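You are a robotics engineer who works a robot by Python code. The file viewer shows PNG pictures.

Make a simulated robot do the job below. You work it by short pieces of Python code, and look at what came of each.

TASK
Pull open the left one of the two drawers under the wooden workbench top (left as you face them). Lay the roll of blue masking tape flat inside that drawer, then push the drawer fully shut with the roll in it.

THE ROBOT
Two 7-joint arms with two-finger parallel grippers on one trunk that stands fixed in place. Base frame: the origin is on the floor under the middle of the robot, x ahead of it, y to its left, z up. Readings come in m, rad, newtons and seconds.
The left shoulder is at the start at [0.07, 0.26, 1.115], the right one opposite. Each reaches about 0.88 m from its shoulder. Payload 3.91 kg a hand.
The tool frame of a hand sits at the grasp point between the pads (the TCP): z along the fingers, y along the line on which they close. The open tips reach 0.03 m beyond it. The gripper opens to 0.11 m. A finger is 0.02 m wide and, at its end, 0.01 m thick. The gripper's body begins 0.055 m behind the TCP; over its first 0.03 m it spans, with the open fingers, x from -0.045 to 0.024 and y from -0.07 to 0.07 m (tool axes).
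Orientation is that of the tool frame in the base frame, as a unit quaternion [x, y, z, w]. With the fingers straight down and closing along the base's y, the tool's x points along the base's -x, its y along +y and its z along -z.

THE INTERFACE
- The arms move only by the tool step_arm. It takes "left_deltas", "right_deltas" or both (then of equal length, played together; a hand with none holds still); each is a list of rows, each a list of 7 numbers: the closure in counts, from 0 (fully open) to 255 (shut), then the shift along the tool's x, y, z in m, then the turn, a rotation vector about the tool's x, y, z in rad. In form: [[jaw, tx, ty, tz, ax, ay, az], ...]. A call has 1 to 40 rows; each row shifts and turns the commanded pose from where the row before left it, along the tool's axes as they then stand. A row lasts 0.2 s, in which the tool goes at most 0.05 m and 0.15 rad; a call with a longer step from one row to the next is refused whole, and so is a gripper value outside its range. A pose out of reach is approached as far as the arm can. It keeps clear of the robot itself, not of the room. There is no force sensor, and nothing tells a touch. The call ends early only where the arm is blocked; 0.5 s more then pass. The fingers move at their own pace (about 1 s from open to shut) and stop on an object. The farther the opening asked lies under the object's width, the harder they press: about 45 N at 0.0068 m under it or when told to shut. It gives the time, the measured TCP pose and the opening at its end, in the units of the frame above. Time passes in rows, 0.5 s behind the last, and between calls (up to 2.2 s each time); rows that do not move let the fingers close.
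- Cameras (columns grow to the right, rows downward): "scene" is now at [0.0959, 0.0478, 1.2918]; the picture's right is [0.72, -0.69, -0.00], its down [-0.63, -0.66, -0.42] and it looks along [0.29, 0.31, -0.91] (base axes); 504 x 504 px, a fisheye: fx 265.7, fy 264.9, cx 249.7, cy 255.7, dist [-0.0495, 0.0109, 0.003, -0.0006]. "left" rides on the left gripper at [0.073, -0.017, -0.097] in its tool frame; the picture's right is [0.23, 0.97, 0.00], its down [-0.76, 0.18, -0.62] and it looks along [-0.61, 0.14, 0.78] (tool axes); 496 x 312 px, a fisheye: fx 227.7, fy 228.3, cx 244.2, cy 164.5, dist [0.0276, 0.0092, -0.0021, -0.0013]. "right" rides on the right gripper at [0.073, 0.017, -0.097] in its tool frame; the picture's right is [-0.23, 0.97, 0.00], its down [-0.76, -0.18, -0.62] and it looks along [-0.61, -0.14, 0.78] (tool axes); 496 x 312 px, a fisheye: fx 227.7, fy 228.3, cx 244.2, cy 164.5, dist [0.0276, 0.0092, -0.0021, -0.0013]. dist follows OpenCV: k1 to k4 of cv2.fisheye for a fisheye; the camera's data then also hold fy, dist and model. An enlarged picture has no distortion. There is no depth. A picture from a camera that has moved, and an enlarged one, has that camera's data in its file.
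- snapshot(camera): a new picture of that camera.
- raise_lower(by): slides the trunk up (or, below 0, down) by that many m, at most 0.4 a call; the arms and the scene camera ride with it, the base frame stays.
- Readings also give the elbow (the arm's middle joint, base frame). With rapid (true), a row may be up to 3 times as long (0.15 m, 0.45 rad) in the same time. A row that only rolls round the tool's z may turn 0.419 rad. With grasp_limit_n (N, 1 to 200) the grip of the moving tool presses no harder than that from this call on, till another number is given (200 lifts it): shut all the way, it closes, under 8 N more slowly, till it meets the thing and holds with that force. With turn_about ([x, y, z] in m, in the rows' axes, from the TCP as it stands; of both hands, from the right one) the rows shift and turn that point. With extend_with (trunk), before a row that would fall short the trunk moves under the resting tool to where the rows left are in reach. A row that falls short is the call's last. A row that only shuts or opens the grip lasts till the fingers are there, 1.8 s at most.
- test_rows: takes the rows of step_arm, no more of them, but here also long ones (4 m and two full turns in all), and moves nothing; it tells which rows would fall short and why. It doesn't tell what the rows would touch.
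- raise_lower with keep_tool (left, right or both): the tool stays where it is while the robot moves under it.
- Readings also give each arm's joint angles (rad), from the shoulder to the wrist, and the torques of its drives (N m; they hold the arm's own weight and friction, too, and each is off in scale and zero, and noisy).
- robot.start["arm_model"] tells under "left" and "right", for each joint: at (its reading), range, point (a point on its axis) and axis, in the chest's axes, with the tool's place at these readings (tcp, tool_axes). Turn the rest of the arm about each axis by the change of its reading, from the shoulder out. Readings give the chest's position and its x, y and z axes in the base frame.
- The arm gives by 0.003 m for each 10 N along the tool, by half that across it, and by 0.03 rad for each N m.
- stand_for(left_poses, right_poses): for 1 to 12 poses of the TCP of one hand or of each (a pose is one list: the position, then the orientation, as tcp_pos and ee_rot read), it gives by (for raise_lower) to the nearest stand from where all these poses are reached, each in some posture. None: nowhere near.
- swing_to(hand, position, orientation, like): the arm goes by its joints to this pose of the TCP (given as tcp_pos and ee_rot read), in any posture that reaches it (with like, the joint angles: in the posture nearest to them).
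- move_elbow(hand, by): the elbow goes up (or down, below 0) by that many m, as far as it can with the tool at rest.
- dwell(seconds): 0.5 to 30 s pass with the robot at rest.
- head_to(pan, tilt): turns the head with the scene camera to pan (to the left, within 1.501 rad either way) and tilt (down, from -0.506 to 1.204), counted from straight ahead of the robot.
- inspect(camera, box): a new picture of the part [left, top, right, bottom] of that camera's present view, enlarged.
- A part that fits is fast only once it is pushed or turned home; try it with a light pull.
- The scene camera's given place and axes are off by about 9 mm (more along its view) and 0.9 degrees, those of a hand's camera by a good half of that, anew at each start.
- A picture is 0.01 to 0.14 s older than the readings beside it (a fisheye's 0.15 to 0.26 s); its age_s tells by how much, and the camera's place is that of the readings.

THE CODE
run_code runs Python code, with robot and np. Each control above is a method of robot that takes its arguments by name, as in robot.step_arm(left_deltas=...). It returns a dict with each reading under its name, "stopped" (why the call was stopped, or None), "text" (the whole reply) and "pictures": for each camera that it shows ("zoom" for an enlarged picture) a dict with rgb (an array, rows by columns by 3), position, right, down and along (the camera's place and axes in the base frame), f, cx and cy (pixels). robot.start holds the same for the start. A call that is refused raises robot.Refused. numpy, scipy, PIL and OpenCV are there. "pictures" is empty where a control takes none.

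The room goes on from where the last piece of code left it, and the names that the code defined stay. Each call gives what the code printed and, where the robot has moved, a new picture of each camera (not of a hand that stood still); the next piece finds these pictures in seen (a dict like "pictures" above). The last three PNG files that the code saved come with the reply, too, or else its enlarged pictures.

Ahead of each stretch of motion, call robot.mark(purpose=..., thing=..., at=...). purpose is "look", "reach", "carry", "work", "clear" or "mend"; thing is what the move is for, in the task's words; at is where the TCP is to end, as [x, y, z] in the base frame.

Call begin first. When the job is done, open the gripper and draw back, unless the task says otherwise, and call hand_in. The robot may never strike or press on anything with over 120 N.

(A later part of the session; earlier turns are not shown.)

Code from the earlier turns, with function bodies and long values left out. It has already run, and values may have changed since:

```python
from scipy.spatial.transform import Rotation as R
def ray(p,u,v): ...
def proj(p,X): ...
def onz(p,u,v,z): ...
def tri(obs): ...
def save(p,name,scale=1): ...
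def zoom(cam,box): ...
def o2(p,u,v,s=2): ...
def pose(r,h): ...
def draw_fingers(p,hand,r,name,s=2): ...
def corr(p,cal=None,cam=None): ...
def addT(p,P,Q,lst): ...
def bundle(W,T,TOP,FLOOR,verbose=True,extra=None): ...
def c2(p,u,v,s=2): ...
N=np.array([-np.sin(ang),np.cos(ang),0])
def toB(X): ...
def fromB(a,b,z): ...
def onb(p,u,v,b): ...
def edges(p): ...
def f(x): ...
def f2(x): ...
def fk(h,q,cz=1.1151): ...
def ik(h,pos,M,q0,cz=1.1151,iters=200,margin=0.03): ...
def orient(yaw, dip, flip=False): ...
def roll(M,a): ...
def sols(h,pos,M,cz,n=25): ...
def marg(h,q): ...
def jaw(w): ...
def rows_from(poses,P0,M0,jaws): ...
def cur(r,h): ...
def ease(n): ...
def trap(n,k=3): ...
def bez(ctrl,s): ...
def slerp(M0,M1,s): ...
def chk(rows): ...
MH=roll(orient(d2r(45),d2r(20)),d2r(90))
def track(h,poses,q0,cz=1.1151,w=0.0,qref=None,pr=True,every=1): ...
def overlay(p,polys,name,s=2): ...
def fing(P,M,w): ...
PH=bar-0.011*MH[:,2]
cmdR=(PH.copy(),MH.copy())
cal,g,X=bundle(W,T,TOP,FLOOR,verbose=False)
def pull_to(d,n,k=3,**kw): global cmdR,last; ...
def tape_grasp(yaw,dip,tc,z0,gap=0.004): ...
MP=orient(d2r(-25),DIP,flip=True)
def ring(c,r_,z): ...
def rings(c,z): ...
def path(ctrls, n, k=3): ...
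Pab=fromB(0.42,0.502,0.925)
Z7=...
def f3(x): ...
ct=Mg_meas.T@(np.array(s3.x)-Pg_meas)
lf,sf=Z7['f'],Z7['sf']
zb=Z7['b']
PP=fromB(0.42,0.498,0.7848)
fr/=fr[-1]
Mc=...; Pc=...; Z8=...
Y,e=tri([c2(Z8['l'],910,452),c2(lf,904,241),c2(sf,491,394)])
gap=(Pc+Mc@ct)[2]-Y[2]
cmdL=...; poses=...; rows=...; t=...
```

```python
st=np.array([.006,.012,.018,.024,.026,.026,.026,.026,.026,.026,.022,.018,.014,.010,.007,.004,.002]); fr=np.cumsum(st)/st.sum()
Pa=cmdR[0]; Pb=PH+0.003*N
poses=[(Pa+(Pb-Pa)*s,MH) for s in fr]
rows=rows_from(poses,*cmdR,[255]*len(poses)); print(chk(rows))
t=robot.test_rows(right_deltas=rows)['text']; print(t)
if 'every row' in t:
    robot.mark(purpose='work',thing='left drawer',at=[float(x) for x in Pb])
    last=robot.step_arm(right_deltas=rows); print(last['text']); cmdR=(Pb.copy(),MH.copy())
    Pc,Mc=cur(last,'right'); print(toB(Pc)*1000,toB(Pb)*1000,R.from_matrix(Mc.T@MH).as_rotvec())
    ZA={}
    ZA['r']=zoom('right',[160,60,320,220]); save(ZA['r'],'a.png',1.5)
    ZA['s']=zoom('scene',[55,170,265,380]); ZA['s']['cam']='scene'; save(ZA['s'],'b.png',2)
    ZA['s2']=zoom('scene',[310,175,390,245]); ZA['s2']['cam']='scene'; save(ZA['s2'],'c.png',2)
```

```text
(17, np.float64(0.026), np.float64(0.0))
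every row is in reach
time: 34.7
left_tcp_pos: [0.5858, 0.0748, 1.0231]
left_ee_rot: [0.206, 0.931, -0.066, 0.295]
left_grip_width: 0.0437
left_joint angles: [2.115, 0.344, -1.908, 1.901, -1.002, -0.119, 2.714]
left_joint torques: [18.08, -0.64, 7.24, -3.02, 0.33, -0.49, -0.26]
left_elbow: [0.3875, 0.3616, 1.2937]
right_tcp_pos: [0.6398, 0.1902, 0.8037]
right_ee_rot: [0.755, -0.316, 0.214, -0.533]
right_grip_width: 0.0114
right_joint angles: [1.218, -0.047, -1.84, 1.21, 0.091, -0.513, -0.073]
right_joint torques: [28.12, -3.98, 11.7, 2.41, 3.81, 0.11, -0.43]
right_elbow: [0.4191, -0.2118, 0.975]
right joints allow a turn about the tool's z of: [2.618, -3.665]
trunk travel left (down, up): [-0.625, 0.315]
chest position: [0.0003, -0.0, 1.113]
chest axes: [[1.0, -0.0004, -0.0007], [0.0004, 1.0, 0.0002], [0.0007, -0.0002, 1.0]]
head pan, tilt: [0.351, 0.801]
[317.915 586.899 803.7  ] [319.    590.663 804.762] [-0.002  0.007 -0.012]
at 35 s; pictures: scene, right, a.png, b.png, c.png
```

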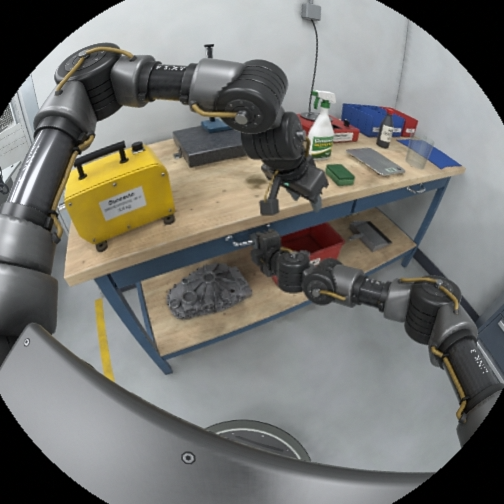

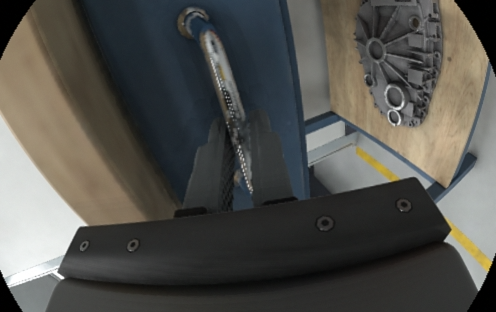

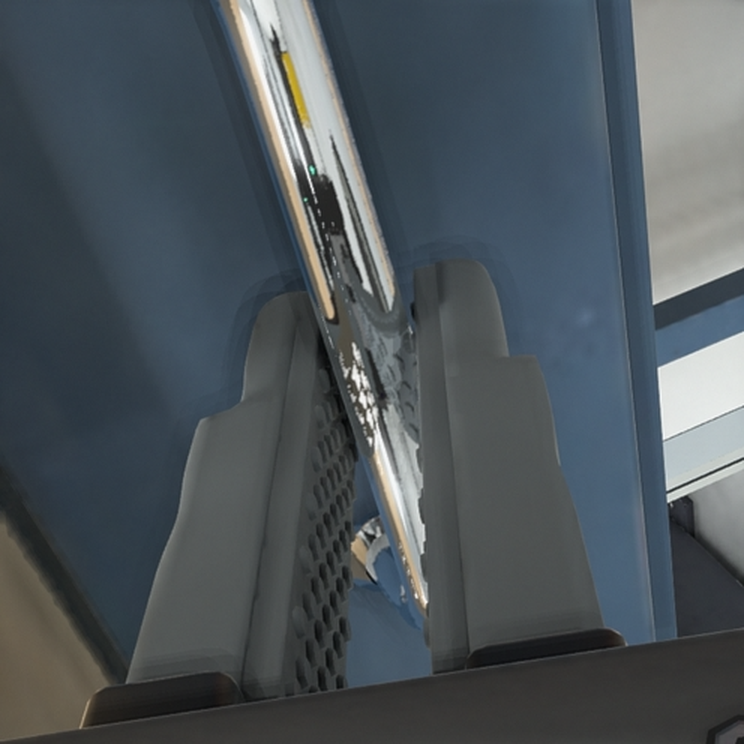

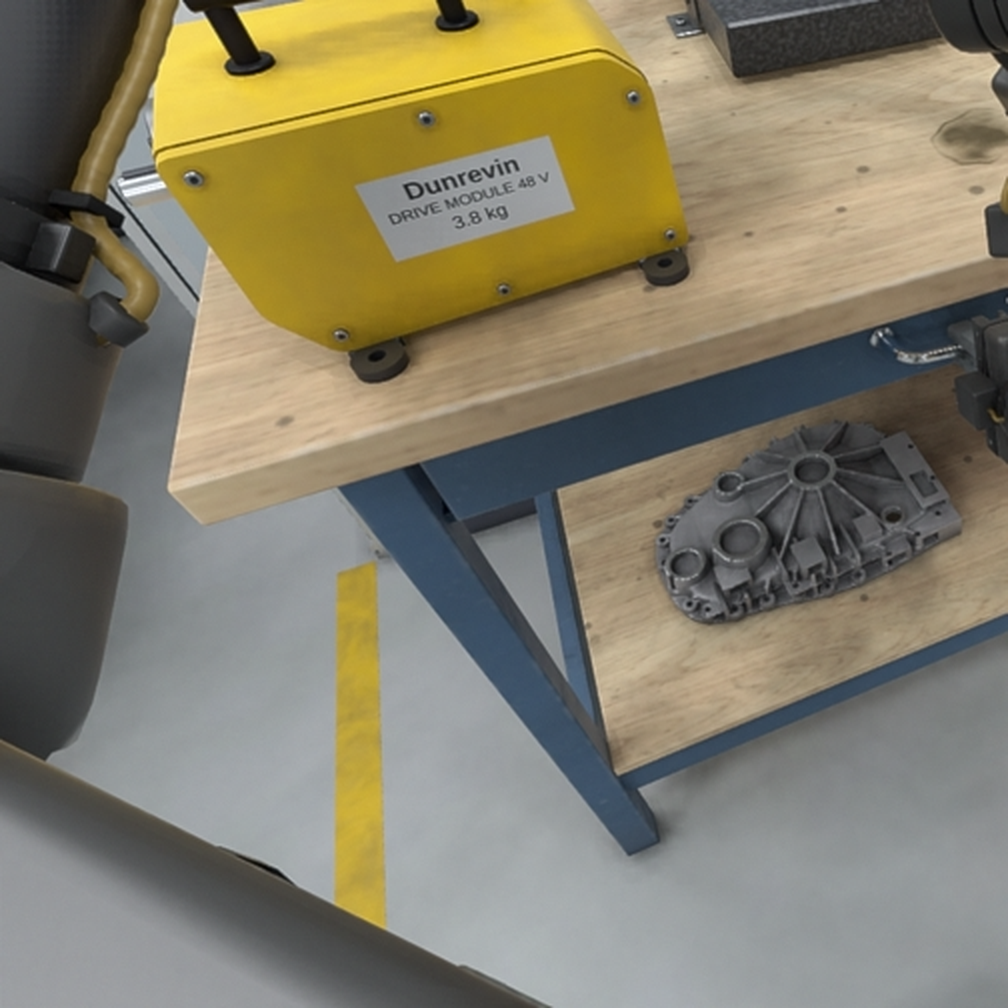

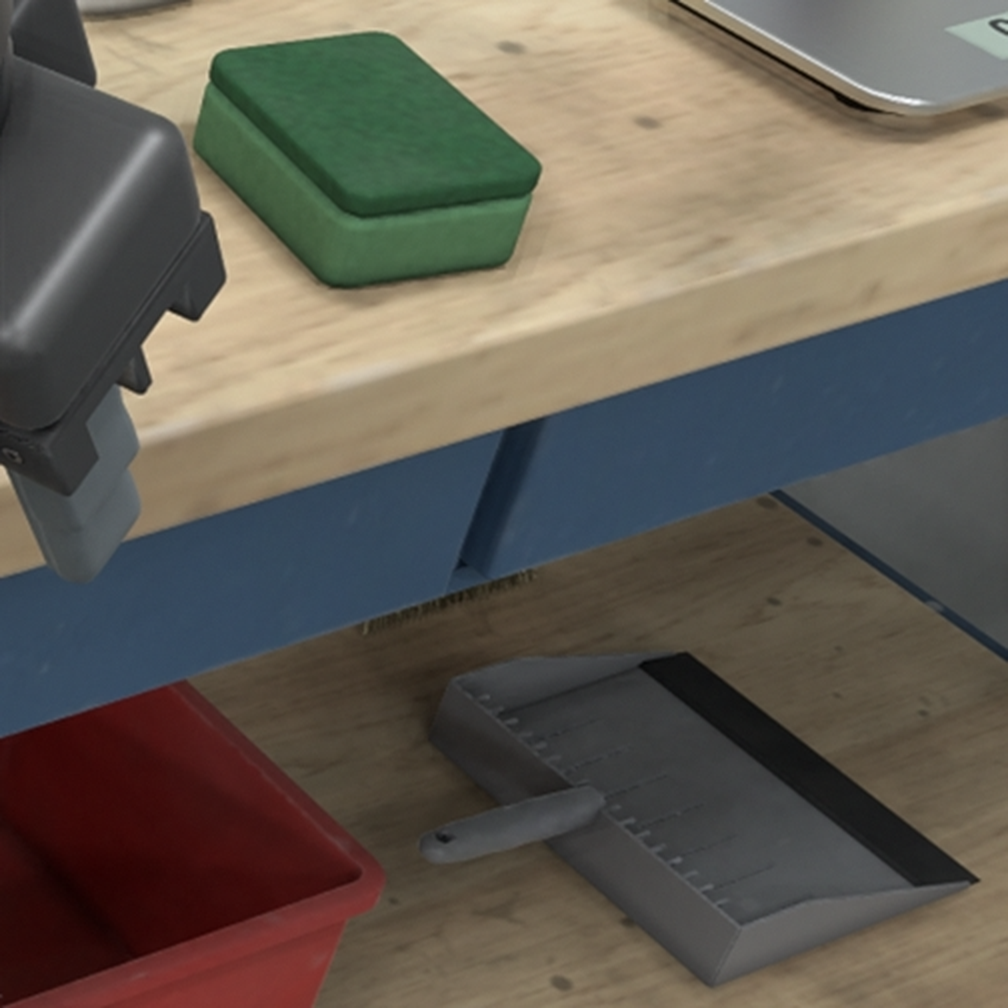

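```python
Pe=PH-0.17*MH[:,2]
poses=[(cmdR[0],MH)]+[(cmdR[0]+(Pe-cmdR[0])*s,MH) for s in trap(8,3)]
jr=[jaw(.04)]*5+[jaw(.06),jaw(.085),0,0]
rows=rows_from(poses,*cmdR,jr); print(chk(rows),[round(float(toB(p)[1]),3) for p,_ in poses])
lrows=[[j,0,0,0,0,0,0] for j in [jaw(.044)]*5+[jaw(.06),jaw(.085),0,0]]
t=robot.test_rows(right_deltas=rows)['text']; print(t)
if 'every row' in t:
    robot.mark(purpose='clear',thing='handle of the left drawer',at=[float(x) for x in Pe])
    r1=robot.step_arm(right_deltas=rows,left_deltas=lrows); last=r1; print(last['text']); cmdR=(Pe.copy(),MH.copy())
    ZB={}
    ZB['h']=zoom('scene',[205,195,290,280]); ZB['h']['cam']='scene'
    ZB['r']=zoom('right',[150,0,310,160]); ZB['r']['cam']='right'
    hpX=[X['hbaseL'],X['hmid'],X['hbaseR']]
    overlay(ZB['h'],[((255,0,0),hpX)],'a.png'); overlay(ZB['r'],[((255,0,0),hpX)],'b.png')
    ZB['w']=zoom('scene',[60,60,480,400]); save(ZB['w'],'c.png',2)
```

```text
(9, np.float64(0.0288), np.float64(0.0)) [0.591, 0.582, 0.564, 0.536, 0.509, 0.482, 0.455, 0.437, 0.428]
every row is in reach
time: 37.3
left_tcp_pos: [0.586, 0.0748, 1.0224]
left_ee_rot: [0.205, 0.931, -0.066, 0.295]
left_grip_width: 0.1102
left_joint angles: [2.11, 0.346, -1.908, 1.902, -1.0, -0.126, 2.714]
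left_joint torques: [17.78, -1.1, 7.81, -3.15, 0.42, -0.55, -0.28]
left_elbow: [0.3868, 0.3588, 1.2958]
right_tcp_pos: [0.5283, 0.0757, 0.8641]
right_ee_rot: [0.757, -0.313, 0.219, -0.53]
right_grip_width: 0.1094
right_joint angles: [1.297, 0.314, -1.902, 1.97, 0.225, -0.906, -0.209]
right_joint torques: [18.95, -0.39, 8.24, 3.38, 1.64, 0.22, -0.12]
right_elbow: [0.4206, -0.3462, 1.0067]
left joints allow a turn about the tool's z of: [5.934, -0.349]
right joints allow a turn about the tool's z of: [4.189, -3.316]
trunk travel left (down, up): [-0.625, 0.315]
chest position: [0.0003, 0.0004, 1.1161]
chest axes: [[1.0, 0.0, -0.0002], [0.0, 1.0, 0.0], [0.0002, 0.0, 1.0]]
head pan, tilt: [0.351, 0.801]
at 37 s; pictures: scene, right, left, a.png, b.png, c.png
```

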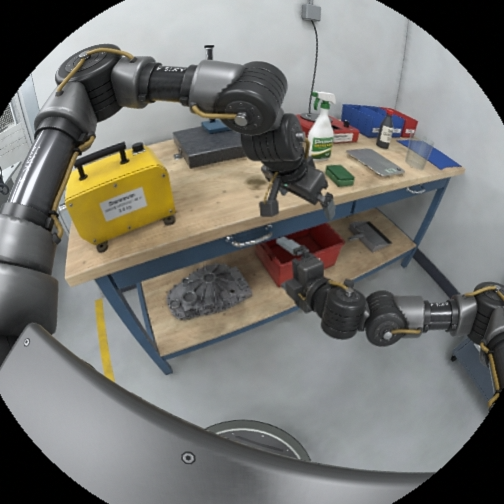

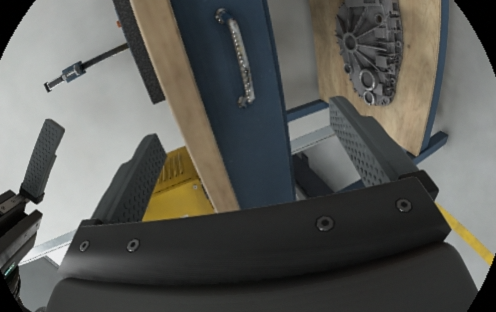

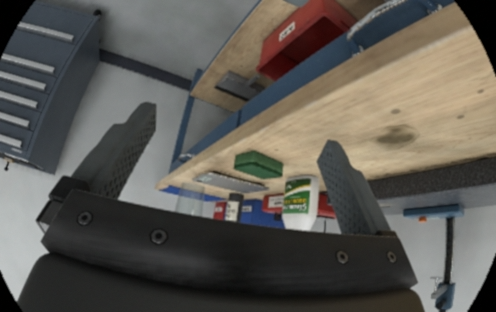

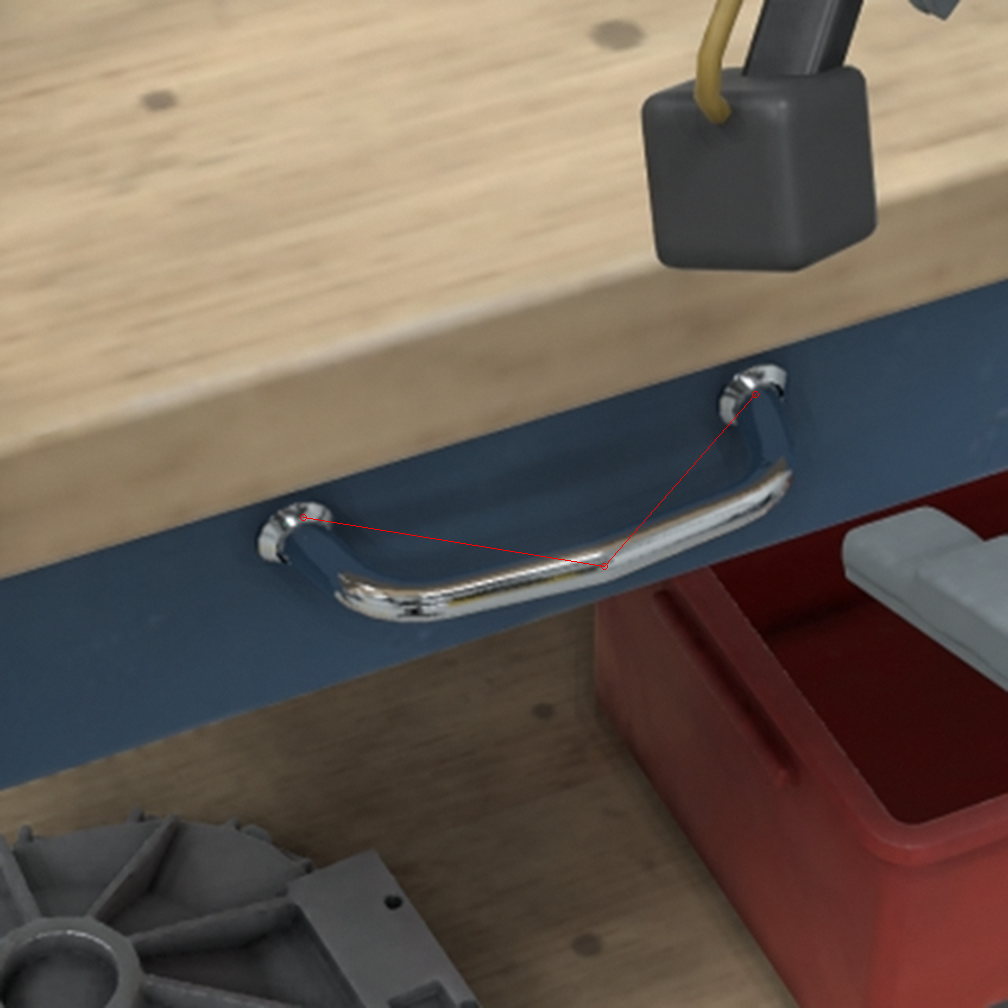

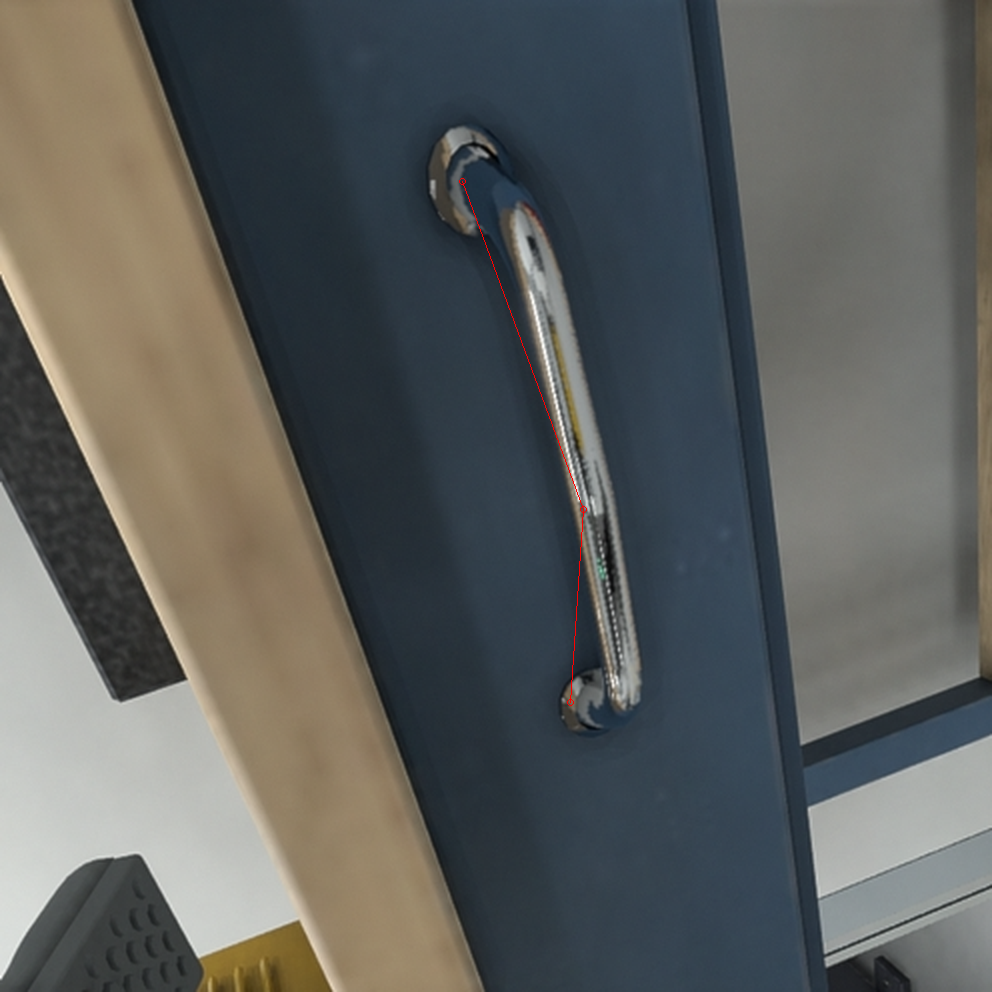

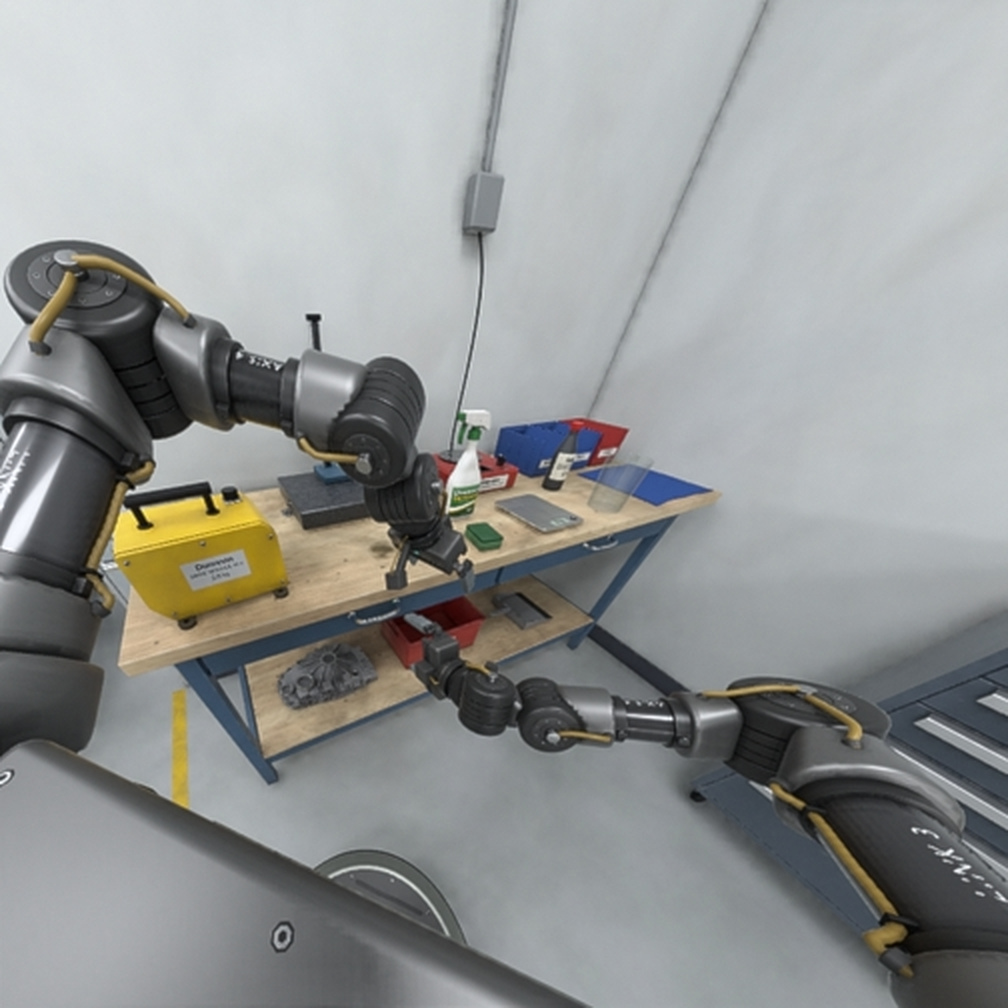

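Request:
hand_in()

```text
Handed in.
```

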